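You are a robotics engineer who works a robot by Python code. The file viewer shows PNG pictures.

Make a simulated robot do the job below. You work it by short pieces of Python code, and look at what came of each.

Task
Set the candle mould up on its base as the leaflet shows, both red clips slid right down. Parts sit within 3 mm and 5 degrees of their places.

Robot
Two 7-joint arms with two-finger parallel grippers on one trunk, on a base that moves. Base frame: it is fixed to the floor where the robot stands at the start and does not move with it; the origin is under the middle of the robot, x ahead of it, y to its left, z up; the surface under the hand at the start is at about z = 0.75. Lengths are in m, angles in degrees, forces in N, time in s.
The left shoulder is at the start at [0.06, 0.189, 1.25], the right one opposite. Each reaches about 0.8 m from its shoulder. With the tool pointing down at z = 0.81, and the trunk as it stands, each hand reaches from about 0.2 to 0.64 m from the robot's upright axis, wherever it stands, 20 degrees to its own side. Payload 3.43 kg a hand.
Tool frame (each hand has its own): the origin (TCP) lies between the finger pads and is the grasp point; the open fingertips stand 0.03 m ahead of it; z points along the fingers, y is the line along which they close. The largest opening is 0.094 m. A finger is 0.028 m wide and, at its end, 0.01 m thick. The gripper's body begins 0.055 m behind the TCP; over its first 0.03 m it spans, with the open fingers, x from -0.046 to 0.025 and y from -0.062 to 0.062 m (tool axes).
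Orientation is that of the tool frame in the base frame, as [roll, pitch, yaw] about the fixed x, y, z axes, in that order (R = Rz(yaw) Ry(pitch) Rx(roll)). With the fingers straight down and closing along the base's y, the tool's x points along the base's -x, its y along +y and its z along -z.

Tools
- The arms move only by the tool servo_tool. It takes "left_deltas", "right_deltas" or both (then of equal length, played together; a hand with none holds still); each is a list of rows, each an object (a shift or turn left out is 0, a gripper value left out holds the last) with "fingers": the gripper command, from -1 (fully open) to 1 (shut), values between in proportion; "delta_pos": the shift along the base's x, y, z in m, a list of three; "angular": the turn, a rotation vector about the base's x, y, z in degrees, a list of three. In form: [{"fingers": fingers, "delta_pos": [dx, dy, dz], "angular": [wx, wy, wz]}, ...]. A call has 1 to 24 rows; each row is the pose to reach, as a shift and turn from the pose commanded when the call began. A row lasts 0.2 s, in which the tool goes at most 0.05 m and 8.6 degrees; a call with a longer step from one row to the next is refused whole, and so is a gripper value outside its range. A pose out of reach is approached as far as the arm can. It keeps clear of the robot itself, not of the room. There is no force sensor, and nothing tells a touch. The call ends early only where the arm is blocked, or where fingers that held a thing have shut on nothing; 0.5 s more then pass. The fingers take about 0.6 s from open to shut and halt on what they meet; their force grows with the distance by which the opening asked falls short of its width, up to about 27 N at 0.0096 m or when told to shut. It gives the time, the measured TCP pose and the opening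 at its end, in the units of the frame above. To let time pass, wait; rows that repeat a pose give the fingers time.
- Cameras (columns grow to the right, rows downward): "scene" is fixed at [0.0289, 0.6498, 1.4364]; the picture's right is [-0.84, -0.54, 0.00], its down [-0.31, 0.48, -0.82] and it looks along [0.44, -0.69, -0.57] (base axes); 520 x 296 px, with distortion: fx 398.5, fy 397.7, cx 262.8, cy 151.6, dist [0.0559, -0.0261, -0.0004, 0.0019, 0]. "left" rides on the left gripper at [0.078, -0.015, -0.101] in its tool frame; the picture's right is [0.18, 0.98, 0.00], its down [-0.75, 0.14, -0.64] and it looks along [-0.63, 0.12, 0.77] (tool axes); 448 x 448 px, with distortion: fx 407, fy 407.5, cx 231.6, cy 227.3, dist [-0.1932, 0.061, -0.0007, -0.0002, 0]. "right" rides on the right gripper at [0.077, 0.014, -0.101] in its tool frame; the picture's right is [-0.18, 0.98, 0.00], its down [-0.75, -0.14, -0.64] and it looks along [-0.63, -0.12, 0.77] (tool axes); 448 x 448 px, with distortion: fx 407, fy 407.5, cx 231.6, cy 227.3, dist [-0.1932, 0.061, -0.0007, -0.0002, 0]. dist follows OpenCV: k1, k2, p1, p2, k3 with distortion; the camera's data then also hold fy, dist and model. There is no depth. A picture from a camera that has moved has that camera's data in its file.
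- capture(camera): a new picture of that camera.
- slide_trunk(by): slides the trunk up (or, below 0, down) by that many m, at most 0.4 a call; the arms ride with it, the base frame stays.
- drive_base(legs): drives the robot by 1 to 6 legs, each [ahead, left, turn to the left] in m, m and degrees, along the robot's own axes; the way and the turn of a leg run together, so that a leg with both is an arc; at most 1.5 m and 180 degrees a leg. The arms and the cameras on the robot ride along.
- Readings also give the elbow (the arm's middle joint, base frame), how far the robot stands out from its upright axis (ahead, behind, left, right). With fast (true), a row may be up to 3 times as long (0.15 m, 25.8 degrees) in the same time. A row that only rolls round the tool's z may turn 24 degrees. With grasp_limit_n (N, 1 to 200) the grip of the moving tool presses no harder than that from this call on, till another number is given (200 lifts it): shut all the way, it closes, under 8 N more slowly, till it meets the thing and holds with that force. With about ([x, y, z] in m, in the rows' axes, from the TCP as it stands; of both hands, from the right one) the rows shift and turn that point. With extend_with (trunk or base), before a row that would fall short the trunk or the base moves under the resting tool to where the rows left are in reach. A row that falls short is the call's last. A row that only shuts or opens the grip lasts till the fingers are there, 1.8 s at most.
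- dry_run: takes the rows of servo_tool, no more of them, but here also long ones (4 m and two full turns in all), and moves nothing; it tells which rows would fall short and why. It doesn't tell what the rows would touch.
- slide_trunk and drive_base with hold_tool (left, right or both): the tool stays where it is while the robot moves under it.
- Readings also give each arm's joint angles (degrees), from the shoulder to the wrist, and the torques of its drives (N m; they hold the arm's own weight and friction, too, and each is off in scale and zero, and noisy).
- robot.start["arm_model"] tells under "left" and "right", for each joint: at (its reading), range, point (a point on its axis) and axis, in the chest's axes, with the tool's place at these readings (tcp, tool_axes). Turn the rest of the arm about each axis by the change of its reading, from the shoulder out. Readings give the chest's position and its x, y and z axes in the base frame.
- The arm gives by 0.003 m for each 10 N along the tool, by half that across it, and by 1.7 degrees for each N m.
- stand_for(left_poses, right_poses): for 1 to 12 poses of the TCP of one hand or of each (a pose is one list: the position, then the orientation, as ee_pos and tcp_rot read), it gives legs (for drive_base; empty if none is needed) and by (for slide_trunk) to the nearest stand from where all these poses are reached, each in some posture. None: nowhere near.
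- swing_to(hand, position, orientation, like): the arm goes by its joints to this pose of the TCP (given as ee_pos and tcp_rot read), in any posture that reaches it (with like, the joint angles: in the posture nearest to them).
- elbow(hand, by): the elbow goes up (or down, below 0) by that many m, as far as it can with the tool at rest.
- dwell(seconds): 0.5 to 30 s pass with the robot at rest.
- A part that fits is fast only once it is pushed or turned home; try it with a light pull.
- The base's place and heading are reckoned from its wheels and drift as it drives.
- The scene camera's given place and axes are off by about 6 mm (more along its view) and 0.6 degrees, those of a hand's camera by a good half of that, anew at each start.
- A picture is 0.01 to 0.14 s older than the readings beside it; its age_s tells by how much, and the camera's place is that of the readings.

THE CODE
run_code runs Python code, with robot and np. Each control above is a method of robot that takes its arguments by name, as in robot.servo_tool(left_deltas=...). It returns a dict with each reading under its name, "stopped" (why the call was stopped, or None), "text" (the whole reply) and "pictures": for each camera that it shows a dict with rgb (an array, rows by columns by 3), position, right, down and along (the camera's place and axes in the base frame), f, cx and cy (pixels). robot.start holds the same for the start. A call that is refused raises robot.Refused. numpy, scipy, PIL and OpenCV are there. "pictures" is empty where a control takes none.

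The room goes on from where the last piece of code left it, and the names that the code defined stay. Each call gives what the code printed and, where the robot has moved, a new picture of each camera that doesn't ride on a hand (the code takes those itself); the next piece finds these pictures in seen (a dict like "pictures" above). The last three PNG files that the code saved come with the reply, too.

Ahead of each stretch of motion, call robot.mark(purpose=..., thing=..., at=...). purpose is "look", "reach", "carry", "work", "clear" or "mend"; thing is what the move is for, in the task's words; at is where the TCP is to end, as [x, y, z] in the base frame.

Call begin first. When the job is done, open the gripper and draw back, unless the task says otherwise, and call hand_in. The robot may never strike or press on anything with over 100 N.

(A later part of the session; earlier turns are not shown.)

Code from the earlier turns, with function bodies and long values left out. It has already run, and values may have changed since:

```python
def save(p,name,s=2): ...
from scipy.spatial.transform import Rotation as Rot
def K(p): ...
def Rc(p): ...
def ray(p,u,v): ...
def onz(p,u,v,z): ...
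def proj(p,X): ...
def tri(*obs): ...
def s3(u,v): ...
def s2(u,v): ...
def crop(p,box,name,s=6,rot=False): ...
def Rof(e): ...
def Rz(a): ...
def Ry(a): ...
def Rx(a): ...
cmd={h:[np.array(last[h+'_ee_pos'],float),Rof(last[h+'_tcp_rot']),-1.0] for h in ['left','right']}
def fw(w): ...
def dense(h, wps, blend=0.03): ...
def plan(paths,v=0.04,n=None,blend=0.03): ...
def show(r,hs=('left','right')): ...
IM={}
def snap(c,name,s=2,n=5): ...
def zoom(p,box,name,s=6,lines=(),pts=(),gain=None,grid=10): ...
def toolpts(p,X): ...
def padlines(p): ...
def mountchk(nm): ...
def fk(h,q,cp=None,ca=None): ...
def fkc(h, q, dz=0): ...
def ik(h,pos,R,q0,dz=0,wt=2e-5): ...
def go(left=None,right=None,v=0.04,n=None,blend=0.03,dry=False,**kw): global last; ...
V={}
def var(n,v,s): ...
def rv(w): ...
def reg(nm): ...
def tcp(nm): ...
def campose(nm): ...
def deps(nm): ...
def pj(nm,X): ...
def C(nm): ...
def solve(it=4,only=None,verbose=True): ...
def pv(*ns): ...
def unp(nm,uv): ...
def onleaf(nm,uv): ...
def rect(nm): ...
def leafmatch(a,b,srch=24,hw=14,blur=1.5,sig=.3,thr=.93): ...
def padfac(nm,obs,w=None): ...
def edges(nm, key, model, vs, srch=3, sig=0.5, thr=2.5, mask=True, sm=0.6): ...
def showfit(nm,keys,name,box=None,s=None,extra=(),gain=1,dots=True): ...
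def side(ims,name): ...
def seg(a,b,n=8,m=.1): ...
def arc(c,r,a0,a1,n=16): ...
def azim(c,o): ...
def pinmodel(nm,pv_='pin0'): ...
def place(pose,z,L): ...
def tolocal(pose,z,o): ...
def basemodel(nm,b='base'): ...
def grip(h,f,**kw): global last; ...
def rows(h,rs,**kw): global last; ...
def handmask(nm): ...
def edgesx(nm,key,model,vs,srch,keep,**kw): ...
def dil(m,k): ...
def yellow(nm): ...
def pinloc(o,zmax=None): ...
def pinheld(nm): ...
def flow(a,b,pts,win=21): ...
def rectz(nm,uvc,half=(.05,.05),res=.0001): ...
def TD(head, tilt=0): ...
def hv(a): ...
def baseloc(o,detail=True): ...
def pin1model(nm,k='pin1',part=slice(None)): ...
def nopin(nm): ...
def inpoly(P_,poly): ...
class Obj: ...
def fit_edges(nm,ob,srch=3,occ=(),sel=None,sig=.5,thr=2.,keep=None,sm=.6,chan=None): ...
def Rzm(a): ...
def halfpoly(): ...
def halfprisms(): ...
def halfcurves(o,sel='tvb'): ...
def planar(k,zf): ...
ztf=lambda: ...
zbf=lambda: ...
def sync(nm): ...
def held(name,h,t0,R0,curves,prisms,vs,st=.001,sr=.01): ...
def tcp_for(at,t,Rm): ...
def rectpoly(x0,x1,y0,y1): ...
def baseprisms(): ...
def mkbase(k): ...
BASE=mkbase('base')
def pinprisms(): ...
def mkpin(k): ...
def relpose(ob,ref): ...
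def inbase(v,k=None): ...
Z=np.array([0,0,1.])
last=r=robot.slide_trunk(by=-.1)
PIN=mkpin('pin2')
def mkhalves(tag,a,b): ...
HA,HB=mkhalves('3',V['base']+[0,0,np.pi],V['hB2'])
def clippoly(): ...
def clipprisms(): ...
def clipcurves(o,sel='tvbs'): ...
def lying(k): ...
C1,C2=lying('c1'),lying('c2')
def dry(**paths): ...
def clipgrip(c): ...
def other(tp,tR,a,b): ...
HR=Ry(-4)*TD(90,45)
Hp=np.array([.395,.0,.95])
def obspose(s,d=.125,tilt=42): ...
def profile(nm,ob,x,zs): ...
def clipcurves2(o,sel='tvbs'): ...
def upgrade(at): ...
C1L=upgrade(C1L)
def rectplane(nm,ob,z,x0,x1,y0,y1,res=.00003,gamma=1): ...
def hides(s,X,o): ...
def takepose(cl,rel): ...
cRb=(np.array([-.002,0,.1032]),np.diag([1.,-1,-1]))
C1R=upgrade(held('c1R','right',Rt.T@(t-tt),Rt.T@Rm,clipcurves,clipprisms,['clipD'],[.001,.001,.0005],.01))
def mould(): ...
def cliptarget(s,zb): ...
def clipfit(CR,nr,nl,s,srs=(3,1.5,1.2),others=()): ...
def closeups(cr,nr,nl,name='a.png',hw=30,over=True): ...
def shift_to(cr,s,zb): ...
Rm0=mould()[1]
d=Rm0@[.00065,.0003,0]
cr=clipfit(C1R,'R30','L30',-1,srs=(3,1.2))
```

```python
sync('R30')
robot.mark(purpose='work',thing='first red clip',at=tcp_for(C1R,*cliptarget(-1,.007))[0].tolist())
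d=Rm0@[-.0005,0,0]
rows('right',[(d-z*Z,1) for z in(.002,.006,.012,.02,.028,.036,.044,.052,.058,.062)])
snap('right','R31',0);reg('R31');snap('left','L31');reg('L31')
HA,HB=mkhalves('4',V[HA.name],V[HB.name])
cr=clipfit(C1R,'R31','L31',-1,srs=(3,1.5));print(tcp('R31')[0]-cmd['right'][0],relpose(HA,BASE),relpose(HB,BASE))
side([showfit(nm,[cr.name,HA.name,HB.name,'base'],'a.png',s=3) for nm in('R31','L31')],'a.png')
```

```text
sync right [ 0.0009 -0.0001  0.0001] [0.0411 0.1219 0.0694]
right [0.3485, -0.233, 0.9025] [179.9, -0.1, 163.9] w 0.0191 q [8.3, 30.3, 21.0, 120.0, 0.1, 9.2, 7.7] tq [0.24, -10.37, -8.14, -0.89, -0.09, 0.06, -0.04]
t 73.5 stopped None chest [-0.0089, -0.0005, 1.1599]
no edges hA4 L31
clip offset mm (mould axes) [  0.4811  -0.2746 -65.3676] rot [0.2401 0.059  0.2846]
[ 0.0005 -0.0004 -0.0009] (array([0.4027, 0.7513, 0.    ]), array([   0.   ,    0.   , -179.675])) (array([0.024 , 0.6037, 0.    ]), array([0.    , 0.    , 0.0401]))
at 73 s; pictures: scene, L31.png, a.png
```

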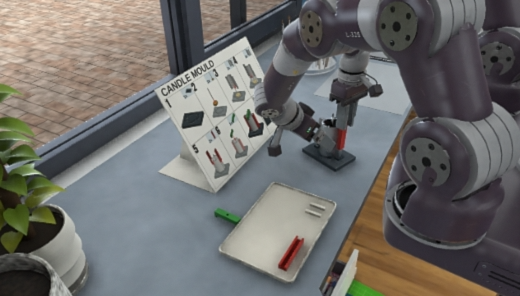

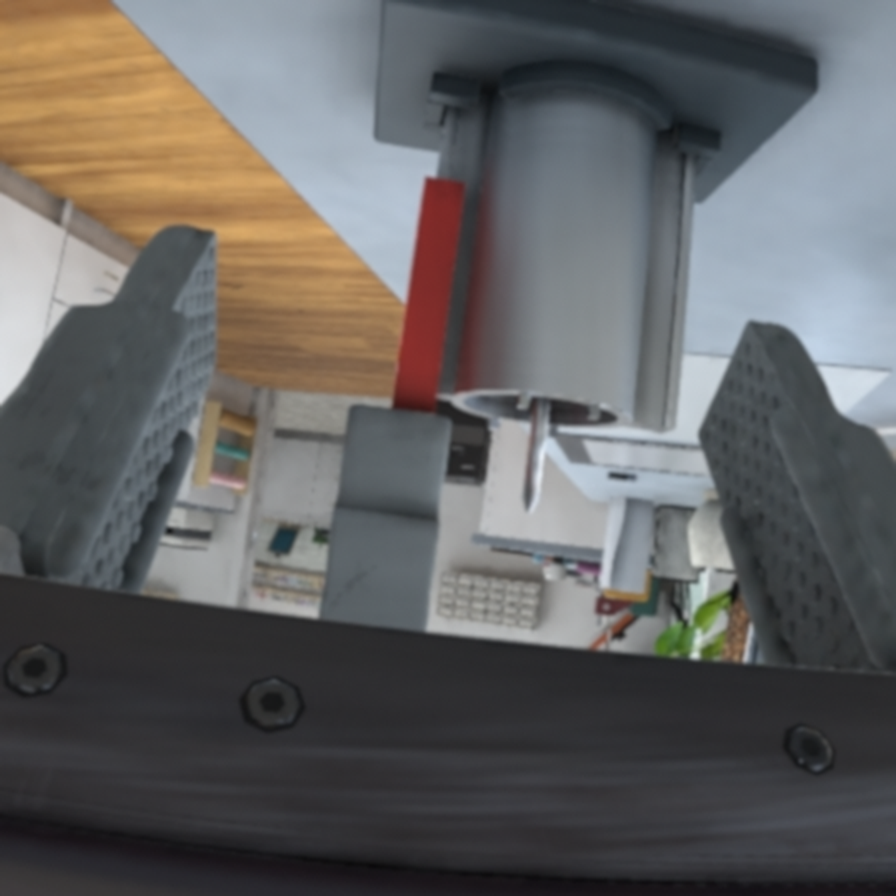

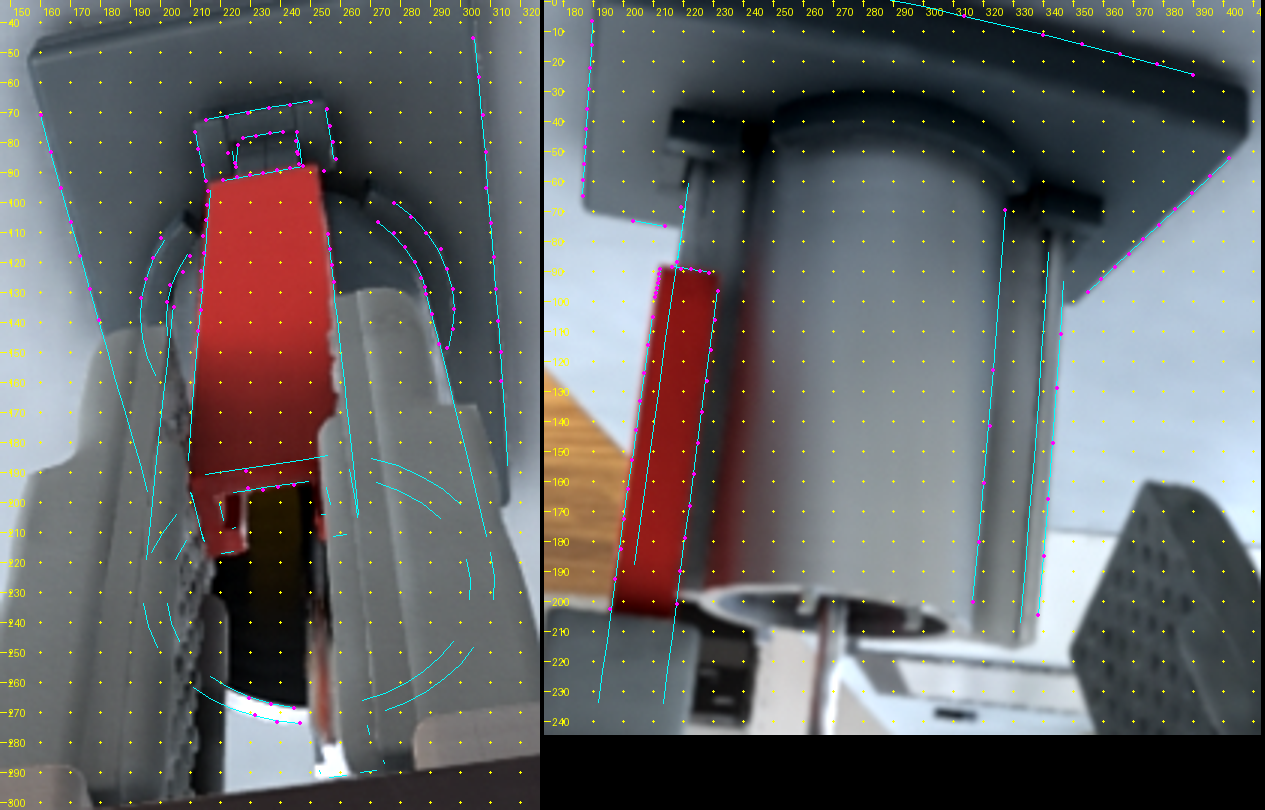

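```python
sync('R31')
d=Rm0@[-.0003,0,0]
print('pocket top',V['baseD'][2]+V['baseD'][3]-V['baseT'][0])
rows('right',[(d-z*Z,1) for z in(.004,.01,.016,.021,.0245,.027,.029)])
snap('right','R32',0);reg('R32');snap('left','L32',0);reg('L32')
cr=C1R('R32');occ=[BASE,PIN,HB,HA,cr]
for sr in(3,1.5):
    fit_edges('L32',cr,sr,occ,sel='vb',thr=3);fit_edges('R32',BASE,sr,occ);fit_edges('L32',BASE,sr,occ,sel=False);solve(2,verbose=False)
print(relpose(cr,BASE),tcp('R32')[0]-cmd['right'][0])
side([showfit(nm,[cr.name,'base'],'a.png',s=3) for nm in('R32','L32')],'a.png')
side([zoom(IM['R32'],(195,65,275,130),'b.png',9,gain=1.3),zoom(IM['L32'],(195,15,275,80),'b.png',9,gain=1.3)],'b.png')
```

```text
sync right [ 0.0005 -0.0004 -0.0009] [ 0.0221 -0.0085 -0.018 ]
pocket top 0.00678763122371864
right [0.348, -0.2322, 0.8782] [179.9, -0.1, 163.9] w 0.0191 q [8.3, 34.5, 23.1, 117.7, 0.3, 5.2, 7.5] tq [0.19, -8.39, -6.52, -0.41, 0.01, -0.01, -0.03]
t 75.1 stopped None chest [-0.0091, -0.0003, 1.16]
(array([-45.7288,   0.2752,   7.0114]), array([ 0.2149, -0.0607,  0.4766])) [-0.0006  0.0003  0.0025]
Traceback (most recent call last):
  File "code54", line 11, in <module>
    side([showfit(nm,[cr.name,'base'],'a.png',s=3) for nm in('R32','L32')],'a.png')
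          ~~~~~~~^^^^^^^^^^^^^^^^^^^^^^^^^^^^^^^^^
  File "code14", line 36, in showfit
    L=[pj(nm,c) for k in keys for c in EDG[k,nm][1]()]+[pj(nm,c) for c in extra];A=np.vstack(L);H_,W_=IM[nm]['rgb'].shape[:2]
                                       ~~~^^^^^^
KeyError: ('c1R', 'R32')
at 75 s; pictures: scene
```

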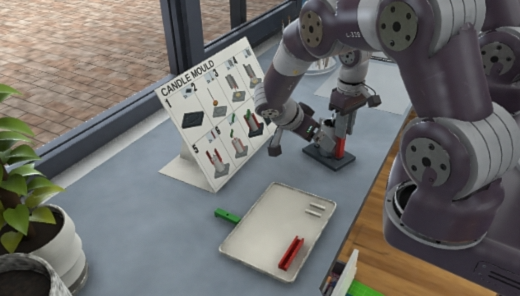

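```python
side([zoom(IM['R32'],(195,65,275,130),'b.png',9,gain=1.3),zoom(IM['L32'],(195,15,275,80),'b.png',9,gain=1.3)],'b.png')
save(IM['L32'],'a.png');save(IM['R32'],'c.png')
```

```text
at 75 s; pictures: b.png, a.png, c.png
```

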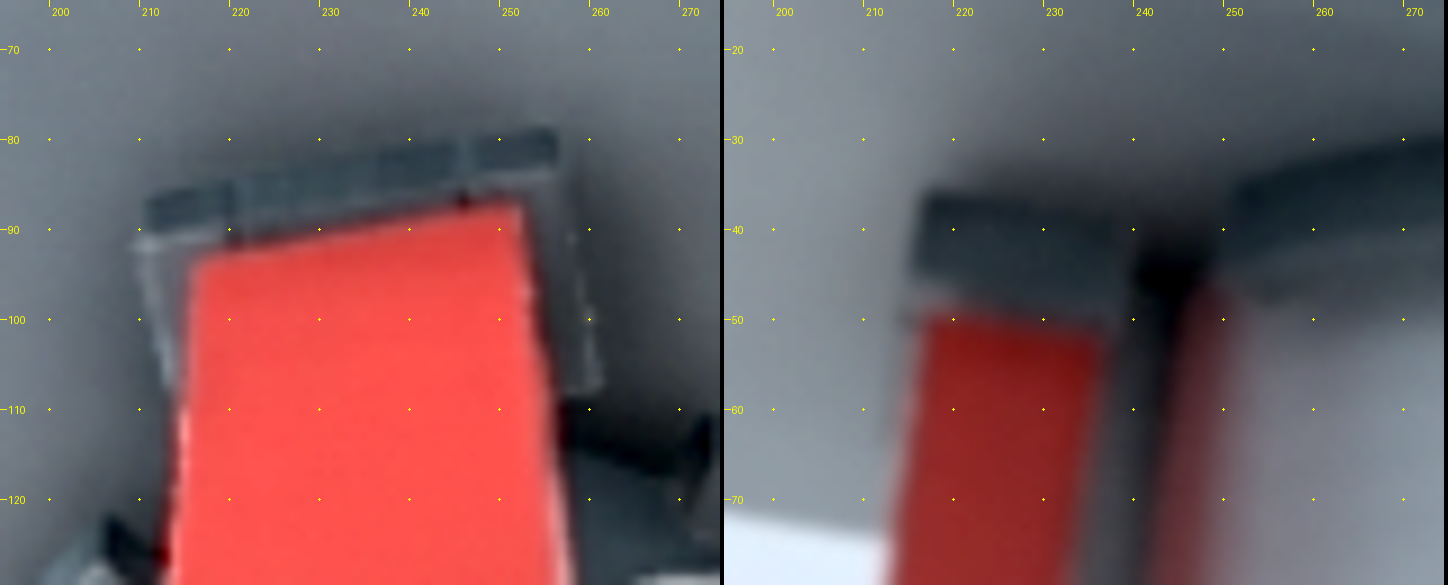

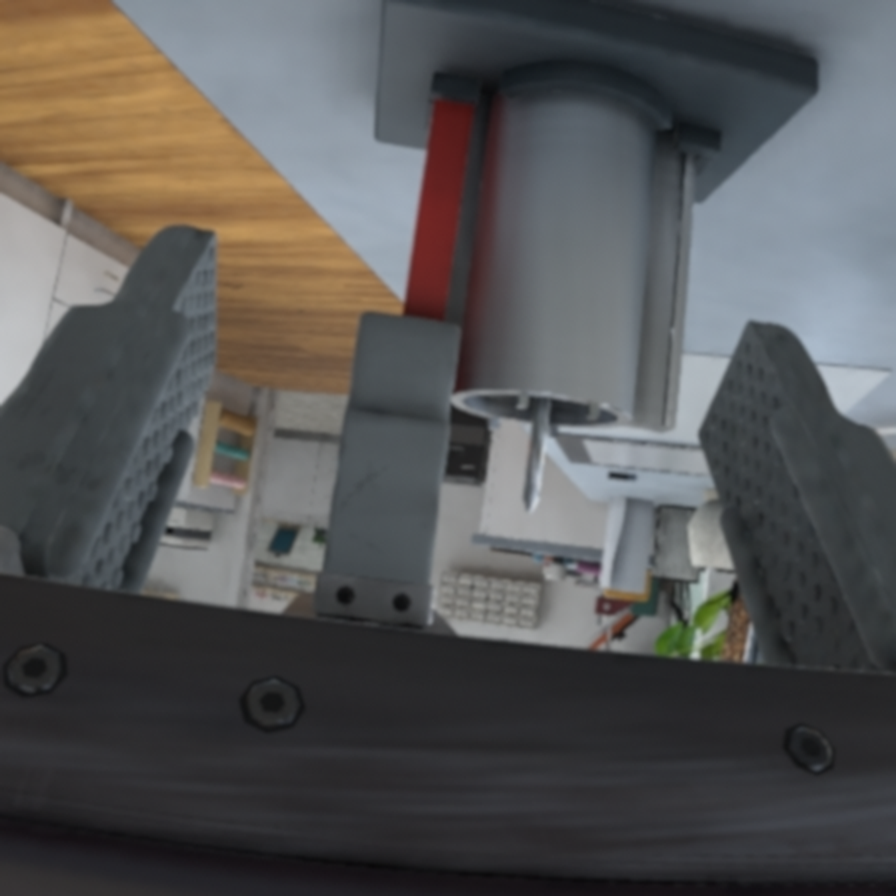

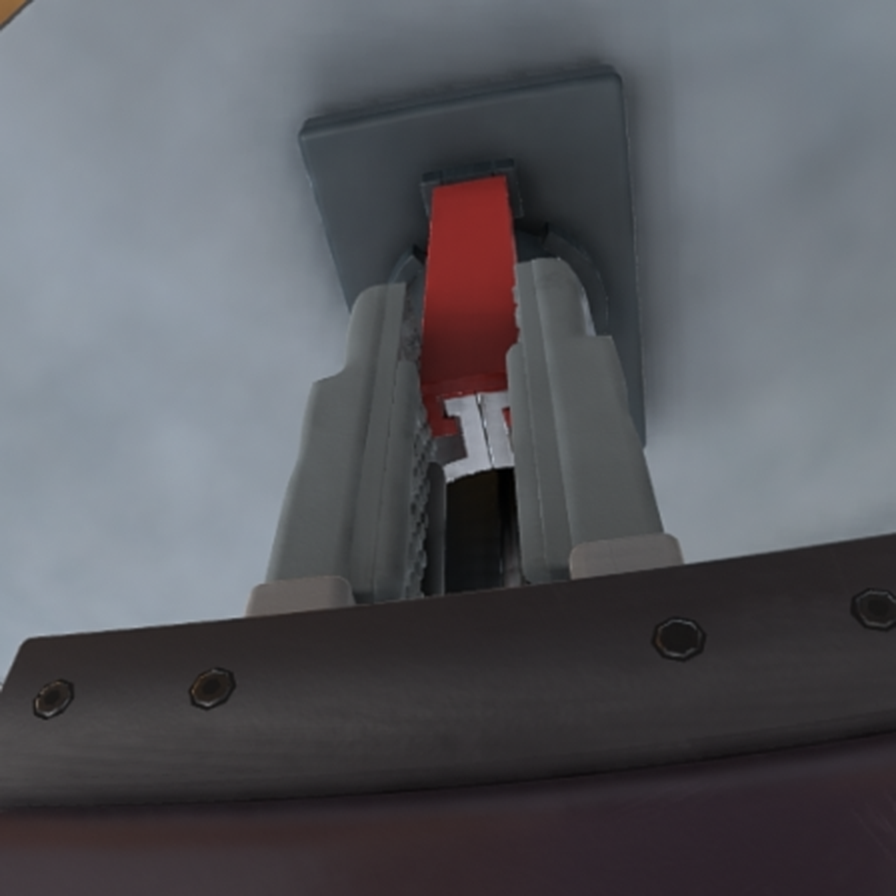

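```python
rows('right',[(-.002*Z,1),(-.0035*Z,1),(0*Z,1),(.003*Z,1),(.0042*Z,1)])
snap('right','R33',0);reg('R33');snap('left','L33',0);reg('L33')
print(flow('L32','L33',[[188,70],[407,34],[358,68],[262,203],[297,207],[335,213],[181,158],[228,162]],13))
side([zoom(IM['L32'],(195,15,275,80),'b.png',9,gain=1.3),zoom(IM['L33'],(195,15,275,80),'b.png',9,gain=1.3)],'b.png')
side([zoom(IM['R32'],(200,170,270,250),'a.png',9,gain=1.3),zoom(IM['R33'],(200,170,270,250),'a.png',9,gain=1.3)],'a.png')
```

```text
right [0.3478, -0.2323, 0.8794] [179.9, -0.1, 163.9] w 0.0191 q [8.3, 34.0, 23.0, 117.9, 0.4, 5.6, 7.4] tq [0.07, -10.04, -8.32, -0.59, -0.08, 0.16, 0.04]
t 76.4 stopped None chest [-0.0089, -0.0005, 1.1598]
[[-0.2598 -0.0898]
 [-0.1907 -0.1299]
 [-0.2273  0.0273]
 [-0.5394 -0.0924]
 [-0.2633 -0.0101]
 [-0.3947 -0.0285]
 [-0.9363  2.6423]
 [-1.1579  3.1823]]
at 76 s; pictures: scene, b.png, a.png
```

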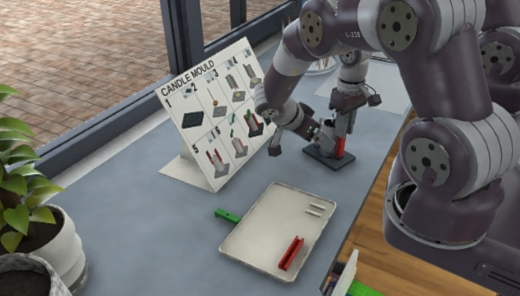

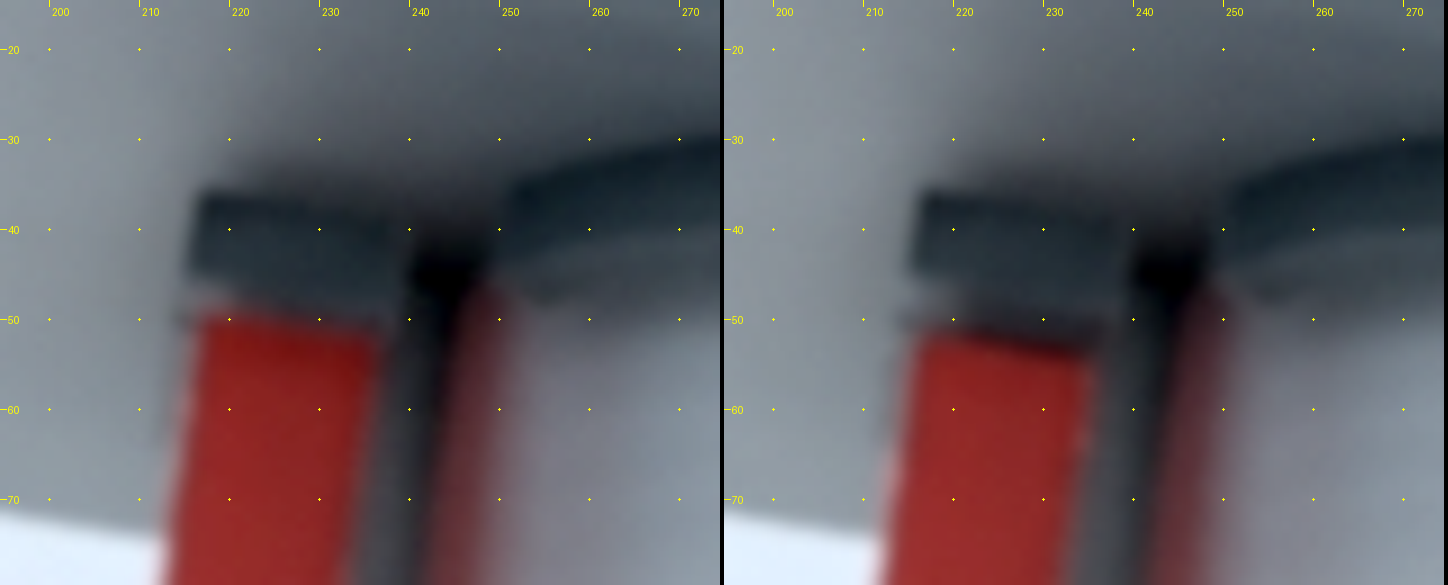

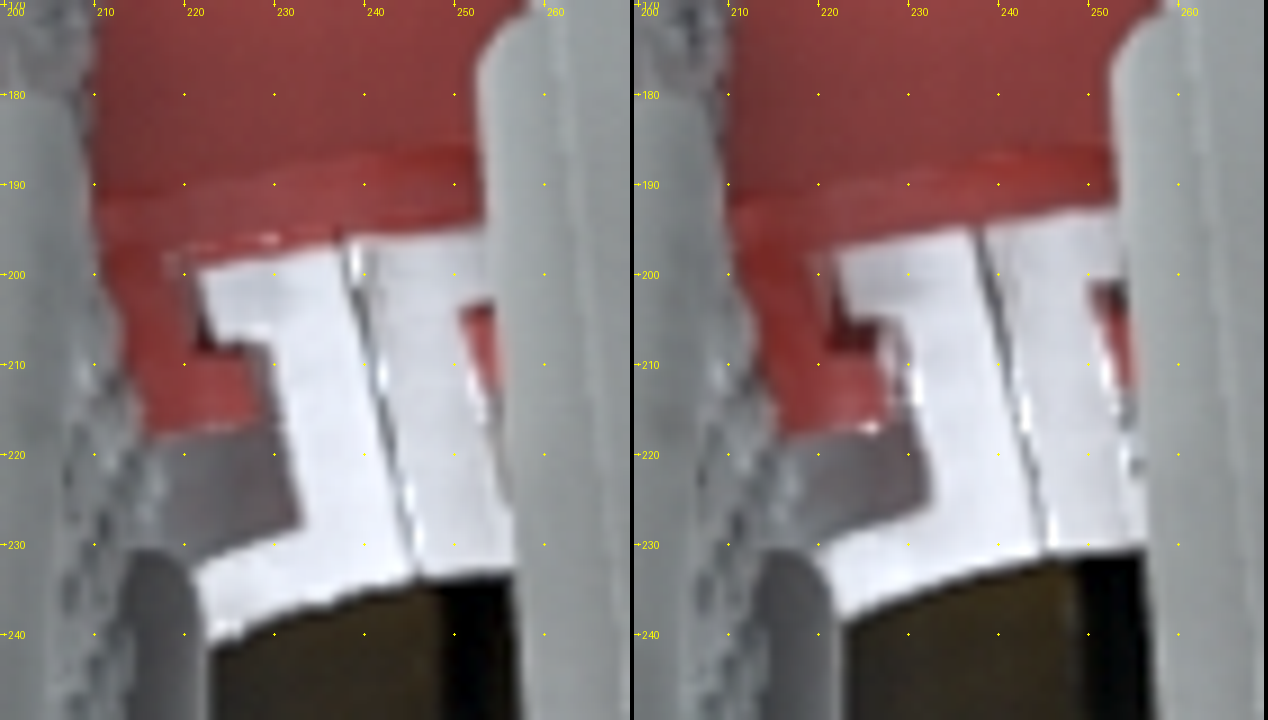

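```python
rows('right',[(-.002*Z,1),(-.003*Z,1)])
rp,rR=other(Hp,HR,C1L.rel(),cRb);rpre=rp-.055*rR.apply([0,0,1]);print(rp,rpre,ik('right',rpre,rR,[10,15,40,100,60,50,25]))
robot.mark(purpose='clear',thing='first red clip',at=rpre.tolist())
grip('right',fw(.034))
snap('right','R34',0);reg('R34');snap('left','L34',0);reg('L34');sync('R34');sync('L34')
g2,gR2=clipgrip(C2)
pr=cmd['right'][0].copy()
lw=[([.385,.03,.95],TD(88,16)),([.35,.14,.93],gR2,fw(.05)),(g2+.045*Z,gR2,fw(.034))]
rw=[(pr+.06*Z,),([.36,-.21,.99],TD(140,-5)),(rpre,rR,fw(.05))]
go(left=lw,right=rw,v=.04,blend=.025)
snap('left','L35');reg('L35');snap('scene','S35',3)
for sr in(3,1.5):
    fit_edges('L35',C2,sr,sig=.6,thr=4);solve(2)
pv('c2','ztray','v_L35')
t,Rm=C2.pose();showfit('L35',['c2'],'a.png',extra=[t+seg([x,y,0],[x,y,.09])@Rm.T for x,y in((0,.025),(0,-.025),(.015,.025),(.015,-.025))],box=(130,0,330,240))
```

```text
right [0.3485, -0.233, 0.8786] [179.8, -0.2, 163.9] w 0.0191 q [8.4, 34.4, 23.1, 117.5, 0.5, 5.4, 7.1] tq [-0.07, -9.58, -8.08, -0.65, -0.17, 0.15, 0.06]
t 77.1 stopped None chest [-0.0089, -0.0005, 1.1599]
[ 0.3932 -0.0687  0.9752] [ 0.3904 -0.1076  1.0141] (array([ 10.7818,  15.2625,  35.9308, 103.4638,  61.3861,  53.    ,  27.1795]), np.float64(7.191233627090962e-06))
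right [0.3488, -0.2319, 0.8767] [179.8, -0.1, 163.9] w 0.0337 q [8.4, 34.5, 23.2, 117.6, 1.3, 5.2, 6.4] tq [-0.24, -10.27, -8.42, -0.69, -0.06, 0.12, -0.01]
t 77.8 stopped None chest [-0.0089, -0.0005, 1.1599]
sync right [-0.0005  0.0003  0.0006] [ 0.0419 -0.1815 -0.062 ]
sync left [ 0.0001 -0.0007 -0.0016] [0.0305 0.1649 0.0419]
left [0.2955, 0.1487, 0.8308] [-179.8, 0.3, 94.2] w 0.0348 q [-9.1, 12.1, 70.3, 93.9, 6.3, 4.3, -83.0] tq [0.43, -9.68, -7.38, -1.77, -0.04, 0.09, -0.01]
right [0.3884, -0.1066, 1.0143] [174.6, -44.8, 93.9] w 0.05 q [10.6, 26.1, 17.0, 115.2, 63.8, 51.5, 23.2] tq [0.04, -9.49, -9.12, -2.11, 0.26, 0.66, -0.05]
t 81.8 stopped None chest [-0.0095, -0.0003, 1.1594]
rms 0.5966875290776673 n 6524 params 440
rms 0.5951459575494894 n 6523 params 440
c2 [ 0.2907  0.1825 -1.4923] +- [0.0002 0.0003 0.0016]
ztray [0.7539] +- [0.0004]
v_L35 [-0.2013 -0.4753 -0.0918 -0.0039  0.0401  0.0193] +- [0.2393 0.2624 0.3211 0.0775 0.0779 0.0704]
at 82 s; pictures: scene, L35.png, S35.png, a.png
```

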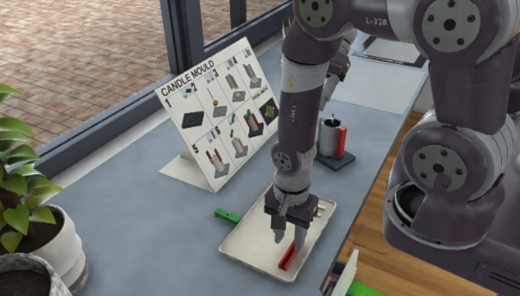

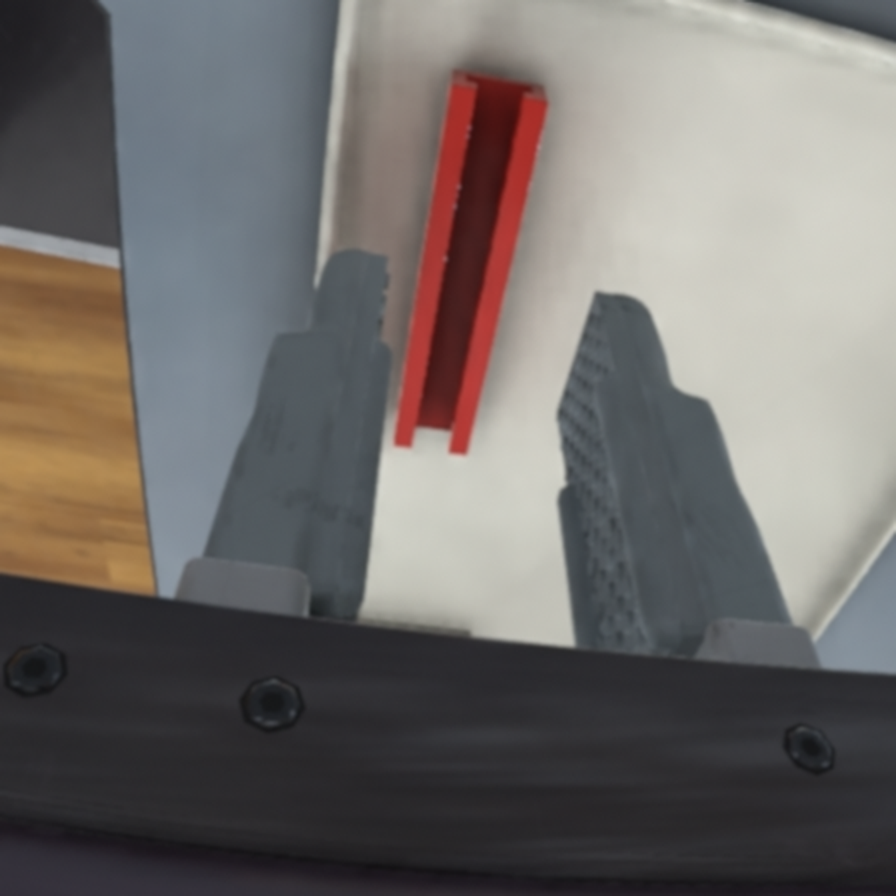

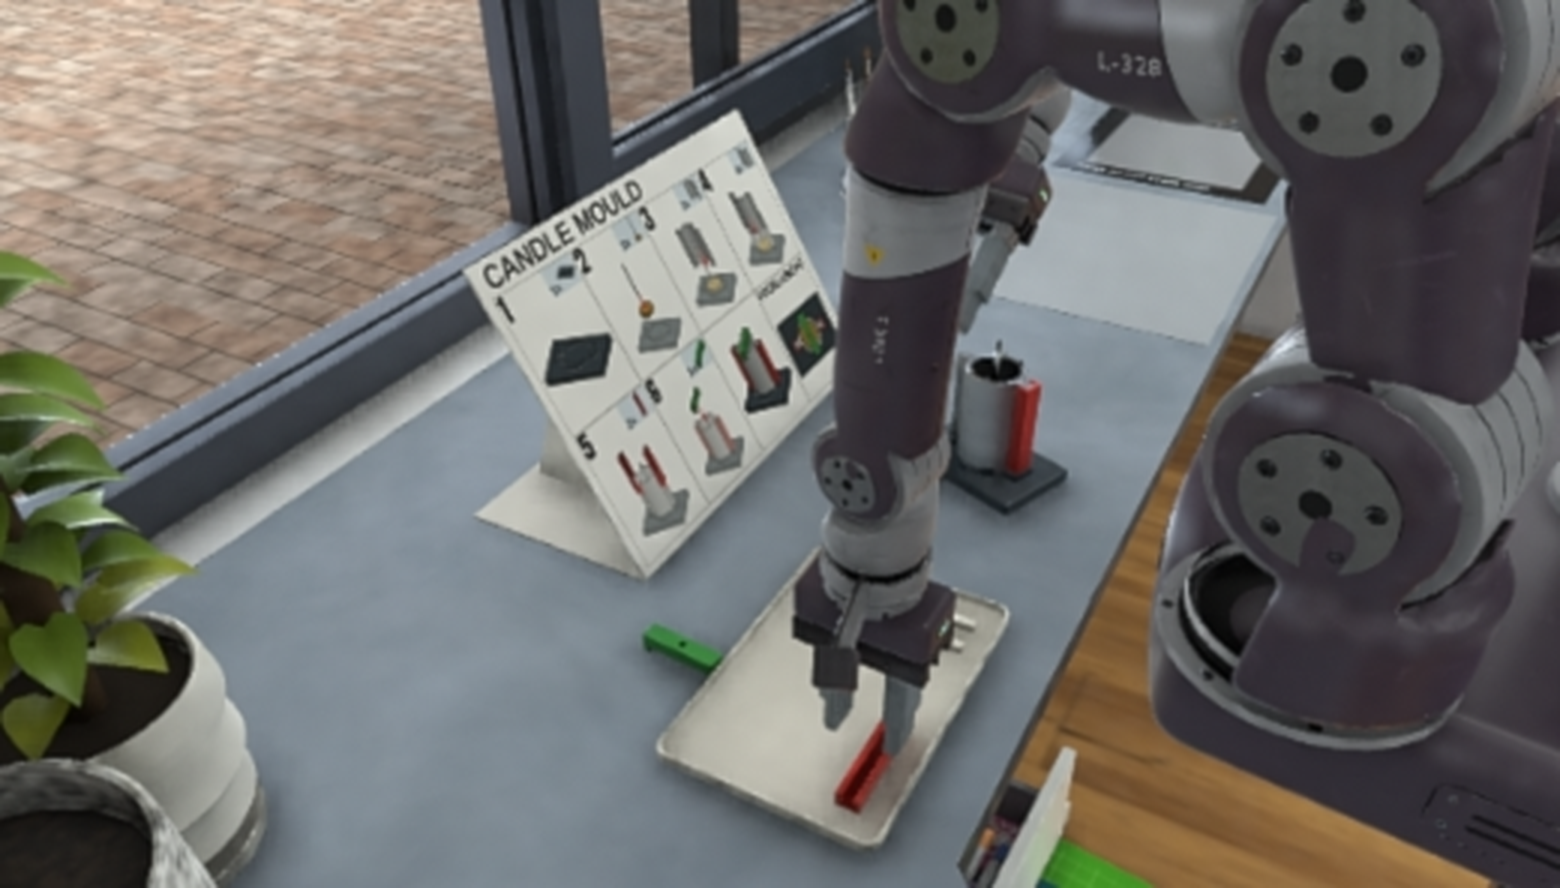

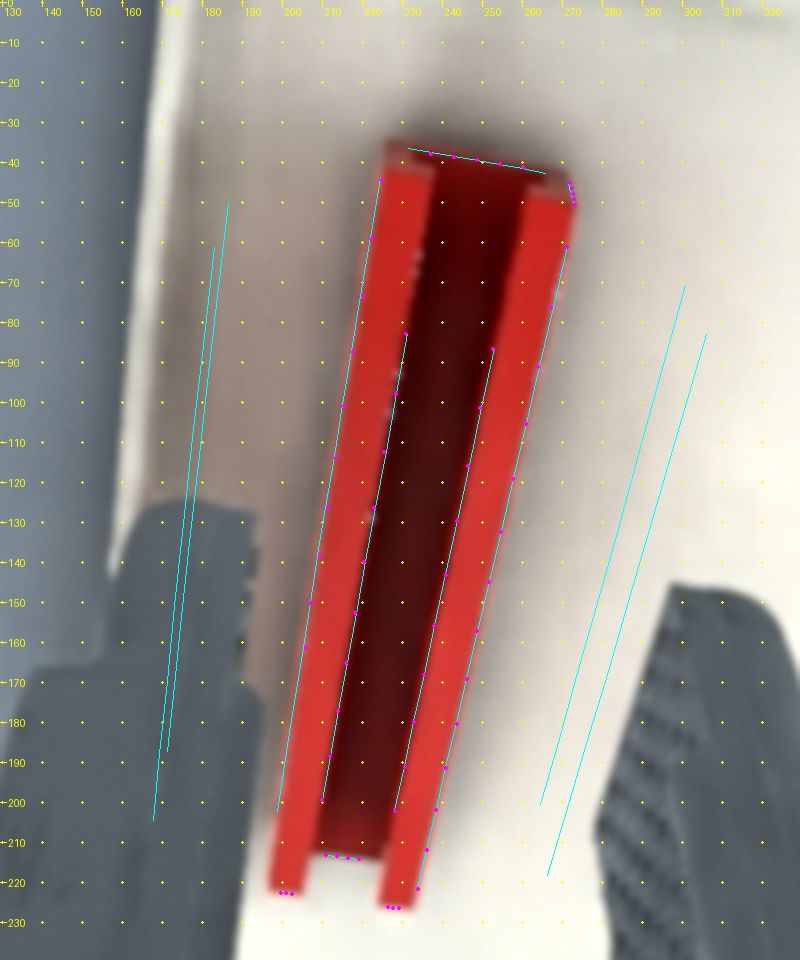

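```python
def hsync(nm,k=.5):
    h=IM[nm]['cam'];p0=cmd[h][0].copy();sync(nm);cmd[h][0]=p0+k*(cmd[h][0]-p0)
hsync('L35')
t,Rm=C2.pose();g2=t+Rm@[.0335,0,.036];gR2=Rz(np.degrees(V['c2'][2])+180-cmd['left'][1].as_euler('xyz',degrees=True)[2])*cmd['left'][1]
dry(left=[(g2,gR2),(g2+.05*Z,gR2),(g2+[.06,-.01,.13],gR2),(Hp,HR)])
robot.mark(purpose='reach',thing='second red clip',at=g2.tolist())
go(left=[(g2+.022*Z,gR2,fw(.028)),(g2,)],v=.02,blend=.005)
snap('left','L36',0);reg('L36')
for sr in(3,1.5): fit_edges('L36',C2,sr,sig=.6,thr=4);solve(2)
t,Rm=C2.pose();tt,Rt=tcp('L36');e=Rm.T@(tt+Rt@[0,0,.03]-t);print(e)
```

```text
sync left [0.0013 0.0024 0.0001] [-0.3929  0.138  -0.3803]
every row is in reach
left [0.2939, 0.1462, 0.7869] [-179.8, 0.3, 94.7] w 0.0279 q [-9.7, 17.5, 78.8, 81.6, 10.3, 2.7, -85.8] tq [0.4, -9.93, -6.47, -1.47, 0.03, 0.01, -0.05]
t 83.1 stopped None chest [-0.0094, -0.0003, 1.1594]
rms 0.5970012498057072 n 6571 params 446
rms 0.597495153608393 n 6574 params 446
[ 0.0032 -0.      0.0367]
at 83 s; pictures: scene
```

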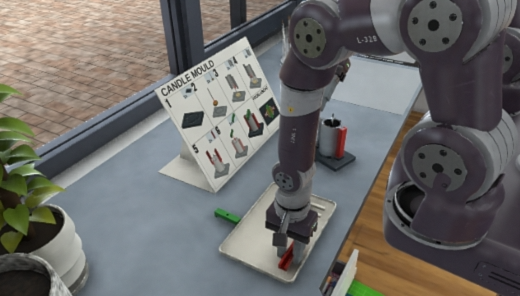

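```python
sync('L36')
grip('left',1);assert .016<last['left_gripper_width']<.021
C2L=upgrade(held('c2L','left',Rt.T@(t-tt),Rt.T@Rm,clipcurves,clipprisms,['clipD'],[.001,.002,.0005],.02))
robot.mark(purpose='carry',thing='second red clip',at=Hp.tolist())
p0=cmd['left'][0].copy()
go(left=[(p0+.05*Z,),(p0+[.055,-.02,.12],TD(94,3)),(Hp,HR)],v=.04,blend=.03)
snap('left','L37',0);reg('L37');snap('right','R37');reg('R37')
cl=C2L('L37')
for sr in(4,2,1.5):
    fit_edges('L37',cl,sr,sel='vbse',thr=2);fit_edges('R37',cl,sr,sel='tvbse',thr=3);solve(2,verbose=False)
pv('c2L','v_R37','v_L37')
side([showfit('L37',['c2L'],'a.png',box=(210,55,305,150),s=8),showfit('R37',['c2L'],'a.png',s=8)],'a.png')
```

```text
sync left [ 0.0001 -0.0004 -0.0002] [-0.0156 -0.0312  0.1515]
left [0.2931, 0.1471, 0.7888] [-180.0, 0.4, 94.8] w 0.019 q [-9.7, 16.9, 79.4, 81.5, 10.4, 2.7, -86.1] tq [0.13, -8.82, -7.02, -1.69, -0.1, -0.01, 0.02]
t 84.1 stopped None chest [-0.0095, -0.0003, 1.1594]
left [0.3951, -0.0004, 0.9494] [174.5, 44.6, 86.0] w 0.019 q [-7.7, 1.5, 81.1, 65.7, 69.6, 47.5, -140.6] tq [0.67, -10.23, -9.14, -4.81, 0.5, 0.63, -0.05]
t 86.9 stopped None chest [-0.0094, -0.0003, 1.1594]
c2L [ 0.0006 -0.     -0.0001  0.009   0.0009 -0.0009] +- [0.0002 0.0001 0.0003 0.0052 0.0024 0.0013]
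v_R37 [ 0.0102 -0.0072 -0.3235 -0.0159 -0.0354 -0.0264] +- [0.3684 0.4138 0.4341 0.0756 0.0743 0.0747]
v_L37 [-0.0102  0.0072  0.3235  0.0003  0.0359  0.0259] +- [0.3684 0.4138 0.4341 0.078  0.0749 0.0753]
at 87 s; pictures: scene, R37.png, a.png
```

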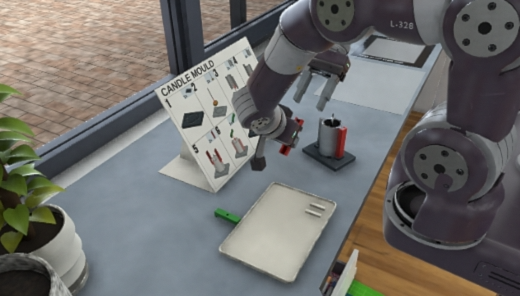

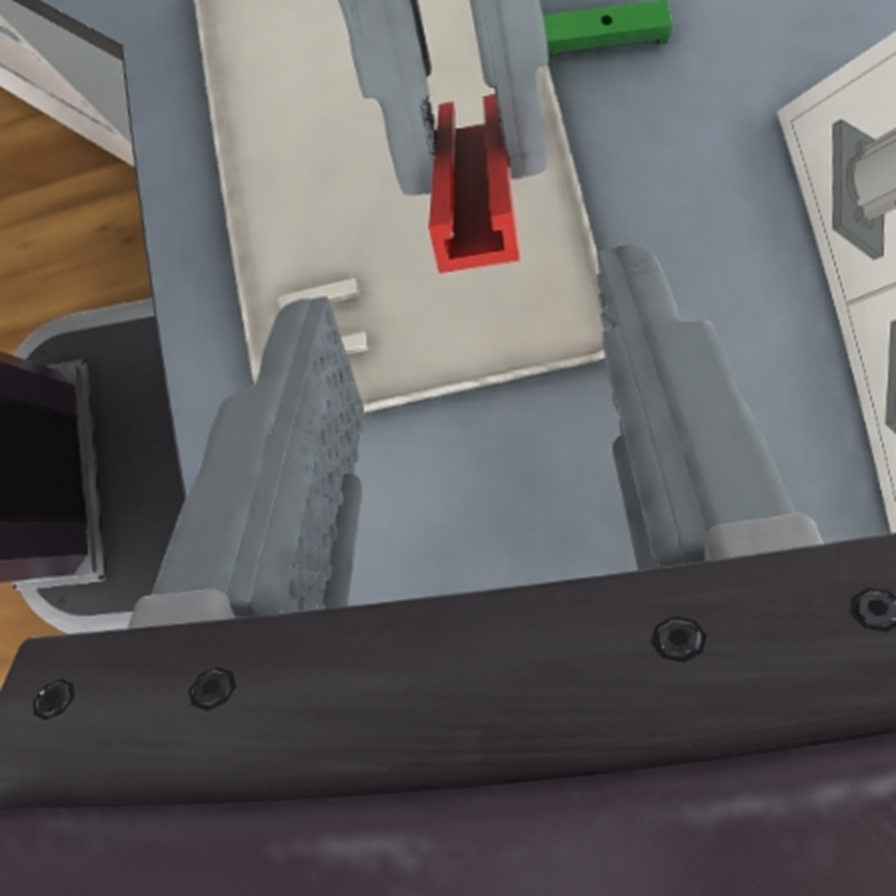

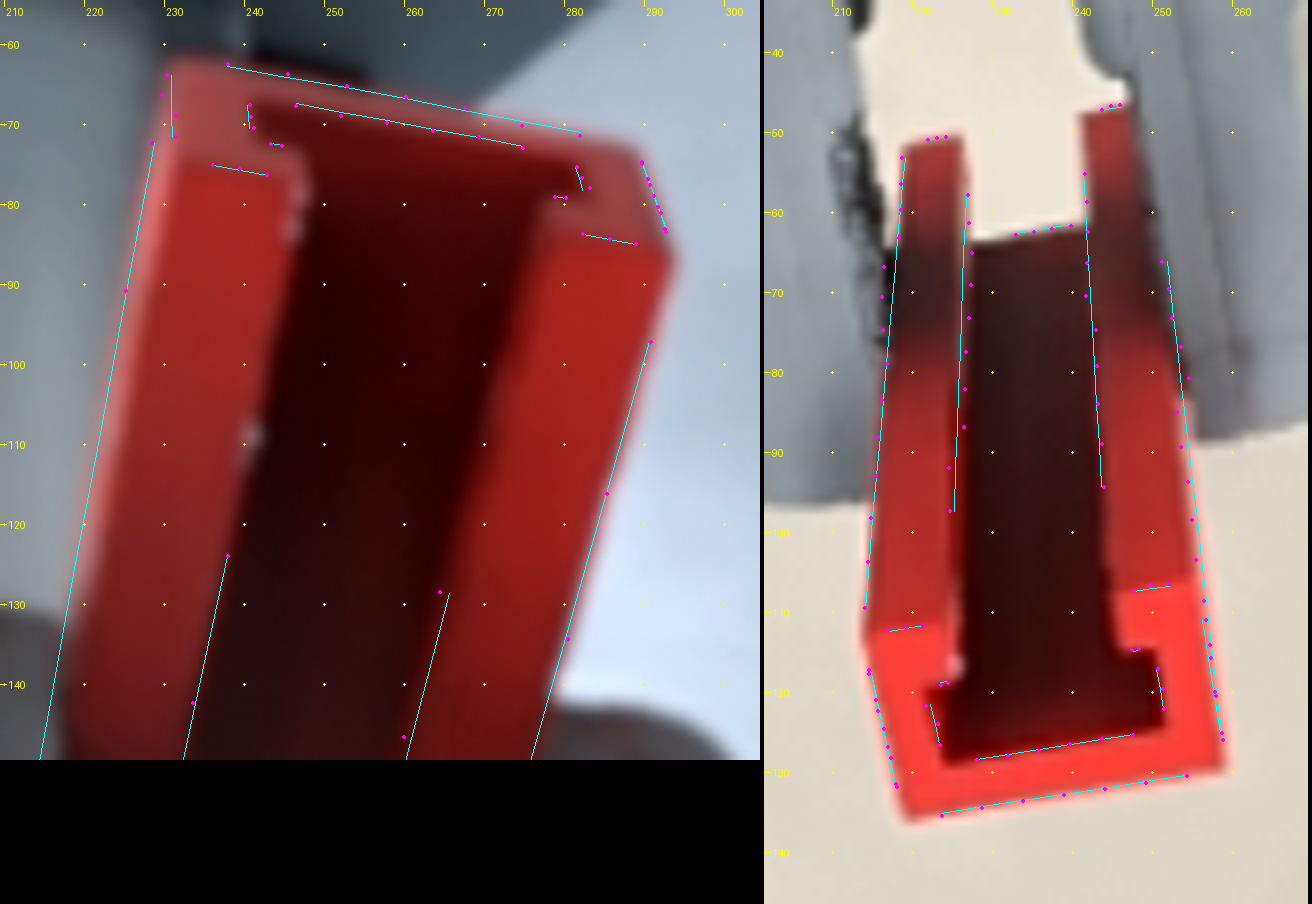

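```python
sync('L37');sync('R37')
rp,rR=takepose(cl,cRb);print(rp)
robot.mark(purpose='reach',thing='second red clip',at=rp.tolist())
go(right=[(rp-.03*rR.apply(Z),rR,fw(.04)),(rp,rR,fw(.03))],v=.02,blend=.01)
snap('right','R38',0);reg('R38');snap('left','L38',0);reg('L38');cl=C2L('L38')
for sr in(3,1.5):
    fit_edges('R38',cl,sr,sel='tvbse',thr=3);solve(2,verbose=False)
t,Rm=cl.pose();tt,Rt=tcp('R38');e=Rm.T@(tt+Rt@[0,0,.02]-t);print(e,Rot.from_matrix(Rm.T@Rt).as_euler('xyz',degrees=True))
assert abs(e[1])<.001 and .0005<e[0]<.003 and .080<e[2]<.086
sync('R38');sync('L38')
grip('right',1);assert .017<last['right_gripper_width']<.021
grip('left',-1)
C2R=upgrade(held('c2R','right',Rt.T@(t-tt),Rt.T@Rm,clipcurves,clipprisms,['clipD'],[.001,.001,.0005],[.003,.01,.003]))
H=V['halfD'][6]
tp,tR=tcp_for(C2R,*cliptarget(1,H+.006));print(tp)
op,oR=obspose(.6,.125,42)
robot.mark(purpose='carry',thing='second red clip',at=tp.tolist())
pr=cmd['right'][0].copy()
go(right=[(pr+[0,-.045,.02],),([.43,-.2,1.025],TD(115,-12)),(tp+.03*Z,TD(158)),(tp,tR)],left=[(op,oR)],v=.04,blend=.025)
snap('right','R39');reg('R39');snap('left','L39');reg('L39')
```

```text
sync left [-0.0001 -0.0005  0.0003] [ 0.3002  0.0469 -0.0498]
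sync right [-0.001   0.0009  0.0003] [-0.0702  0.0716  0.2783]
[ 0.393  -0.0697  0.974 ]
right [0.3918, -0.0696, 0.9741] [174.6, -45.6, 93.4] w 0.029 q [4.6, 32.3, 19.9, 113.5, 75.5, 47.8, 15.0] tq [0.0, -10.9, -9.23, -1.59, 0.16, 0.68, 0.03]
t 88.5 stopped None chest [-0.0091, -0.0003, 1.1625]
[0.0024 0.0009 0.0833] [179.8425  -0.0049   0.2738]
sync right [-0.001   0.0005 -0.0002] [-0.0415 -0.0801 -0.0583]
sync left [-0.0001  0.0003 -0.0006] [0.0043 0.0421 0.023 ]
right [0.3928, -0.0686, 0.9745] [174.6, -45.6, 93.4] w 0.0189 q [4.6, 32.3, 19.8, 113.4, 75.5, 47.8, 15.1] tq [0.16, -10.96, -8.77, -1.19, 0.12, 0.71, -0.07]
t 89.1 stopped None chest [-0.009, -0.0002, 1.1625]
left [0.3945, 0.0005, 0.9496] [174.2, 44.4, 85.7] w 0.0941 q [-7.7, 1.7, 81.6, 65.4, 70.0, 47.2, -141.3] tq [0.39, -9.93, -9.36, -4.47, 0.4, 0.59, -0.01]
t 89.9 stopped None chest [-0.009, -0.0003, 1.1625]
[ 0.4313 -0.2568  0.9754]
left [0.4482, -0.1319, 0.8961] [179.7, 42.0, 73.2] w 0.0941 q [-23.3, 44.3, 54.6, 37.7, 56.0, 53.7, -122.2] tq [0.41, -16.8, -9.61, -4.99, 0.62, 0.36, -0.03]
right [0.4326, -0.2585, 0.975] [179.9, 0.0, 164.1] w 0.0189 q [10.3, 32.1, 10.9, 105.7, -0.1, 31.7, 5.7] tq [0.41, -10.8, -9.96, -3.02, -0.05, 0.13, -0.03]
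t 93.8 stopped None chest [-0.0091, -0.0003, 1.1618]
at 94 s; pictures: scene, R39.png, L39.png
```

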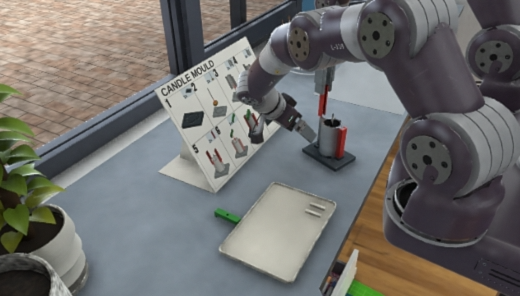

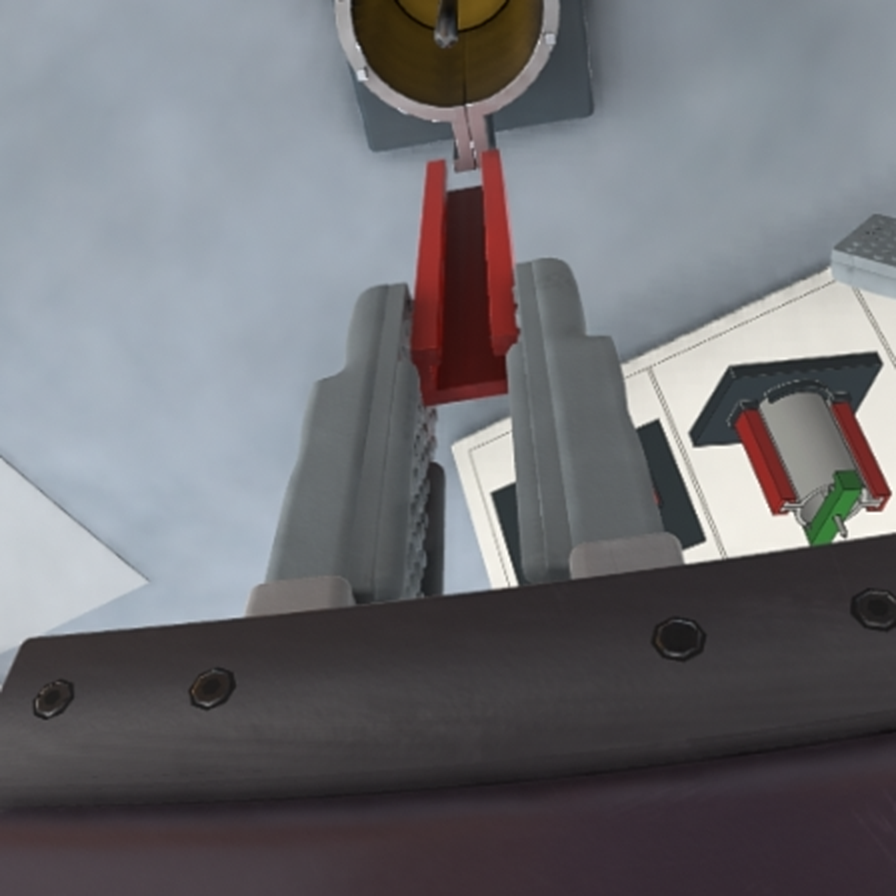

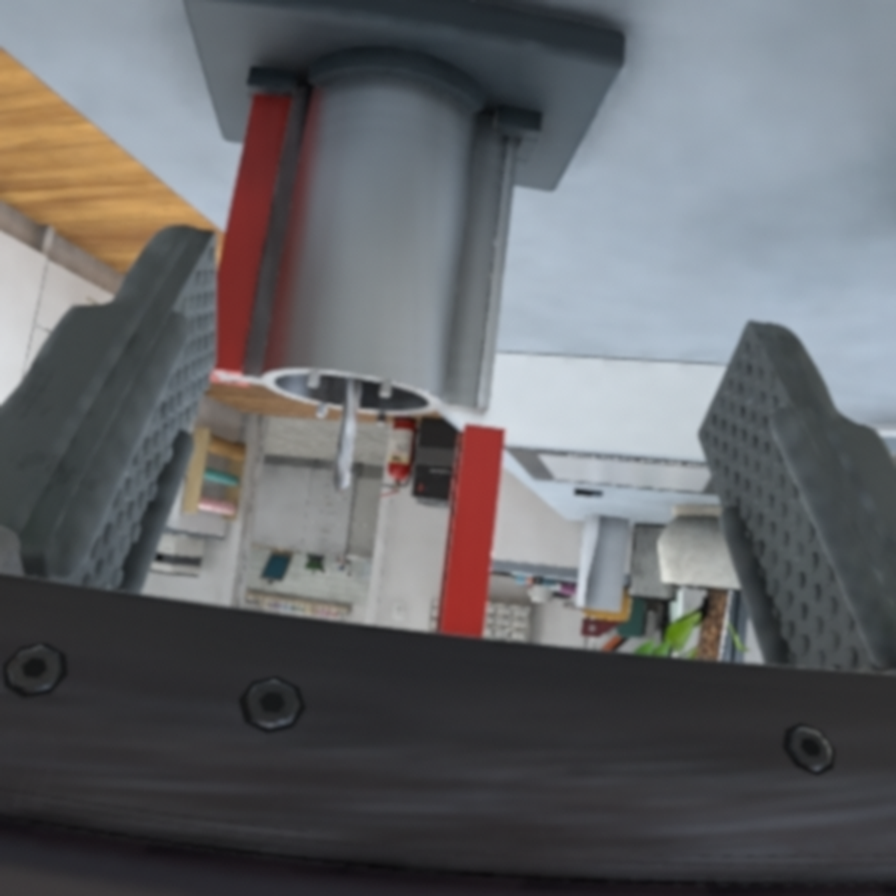

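```python
def standing(k,s):
    t,Rm=cliptarget(s,.007);var(k,[*t,np.arctan2(Rm[1,0],Rm[0,0])],[.002,.002,.005,.05])
    return Obj(k,lambda:(V[k][:3],Rzm(V[k][3])),clipcurves2,clipprisms,[k,'clipD','clipI'])
K1=standing('k1',-1)
HA,HB=mkhalves('5',V[HA.name],V[HB.name])
cr=clipfit(C2R,'R39','L39',1,others=[K1]);print(relpose(HA,BASE),relpose(HB,BASE));pv('c2R','v_R39','v_L39')
closeups(cr,'R39','L39');closeups(cr,'R39','L39','b.png',over=False)
side([showfit(nm,[cr.name,HA.name,HB.name,'base'],'c.png',s=3) for nm in('R39','L39')],'c.png')
```

```text
no edges hA5 L39
no edges hA5 L39
no edges hA5 L39
clip offset mm (mould axes) [ 1.7016 -2.7056  6.1354] rot [-0.2225 -0.0518 -0.1959]
(array([0.1322, 0.5567, 0.    ]), array([   0.    ,    0.    , -179.6279])) (array([0.0103, 0.4124, 0.    ]), array([0.    , 0.    , 0.4085]))
c2R [ 0.0003 -0.0009 -0.0002  0.0024 -0.0003 -0.0005] +- [0.0002 0.0001 0.0003 0.0016 0.0017 0.0027]
v_R39 [-0.5842 -0.5603  0.3439 -0.0217  0.0378  0.029 ] +- [0.2408 0.286  0.3026 0.0679 0.061  0.076 ]
v_L39 [ 0.2277  0.1897  0.1075  0.014   0.0097 -0.0287] +- [0.2338 0.3388 0.246  0.0713 0.0595 0.0711]
at 94 s; pictures: a.png, b.png, c.png
```

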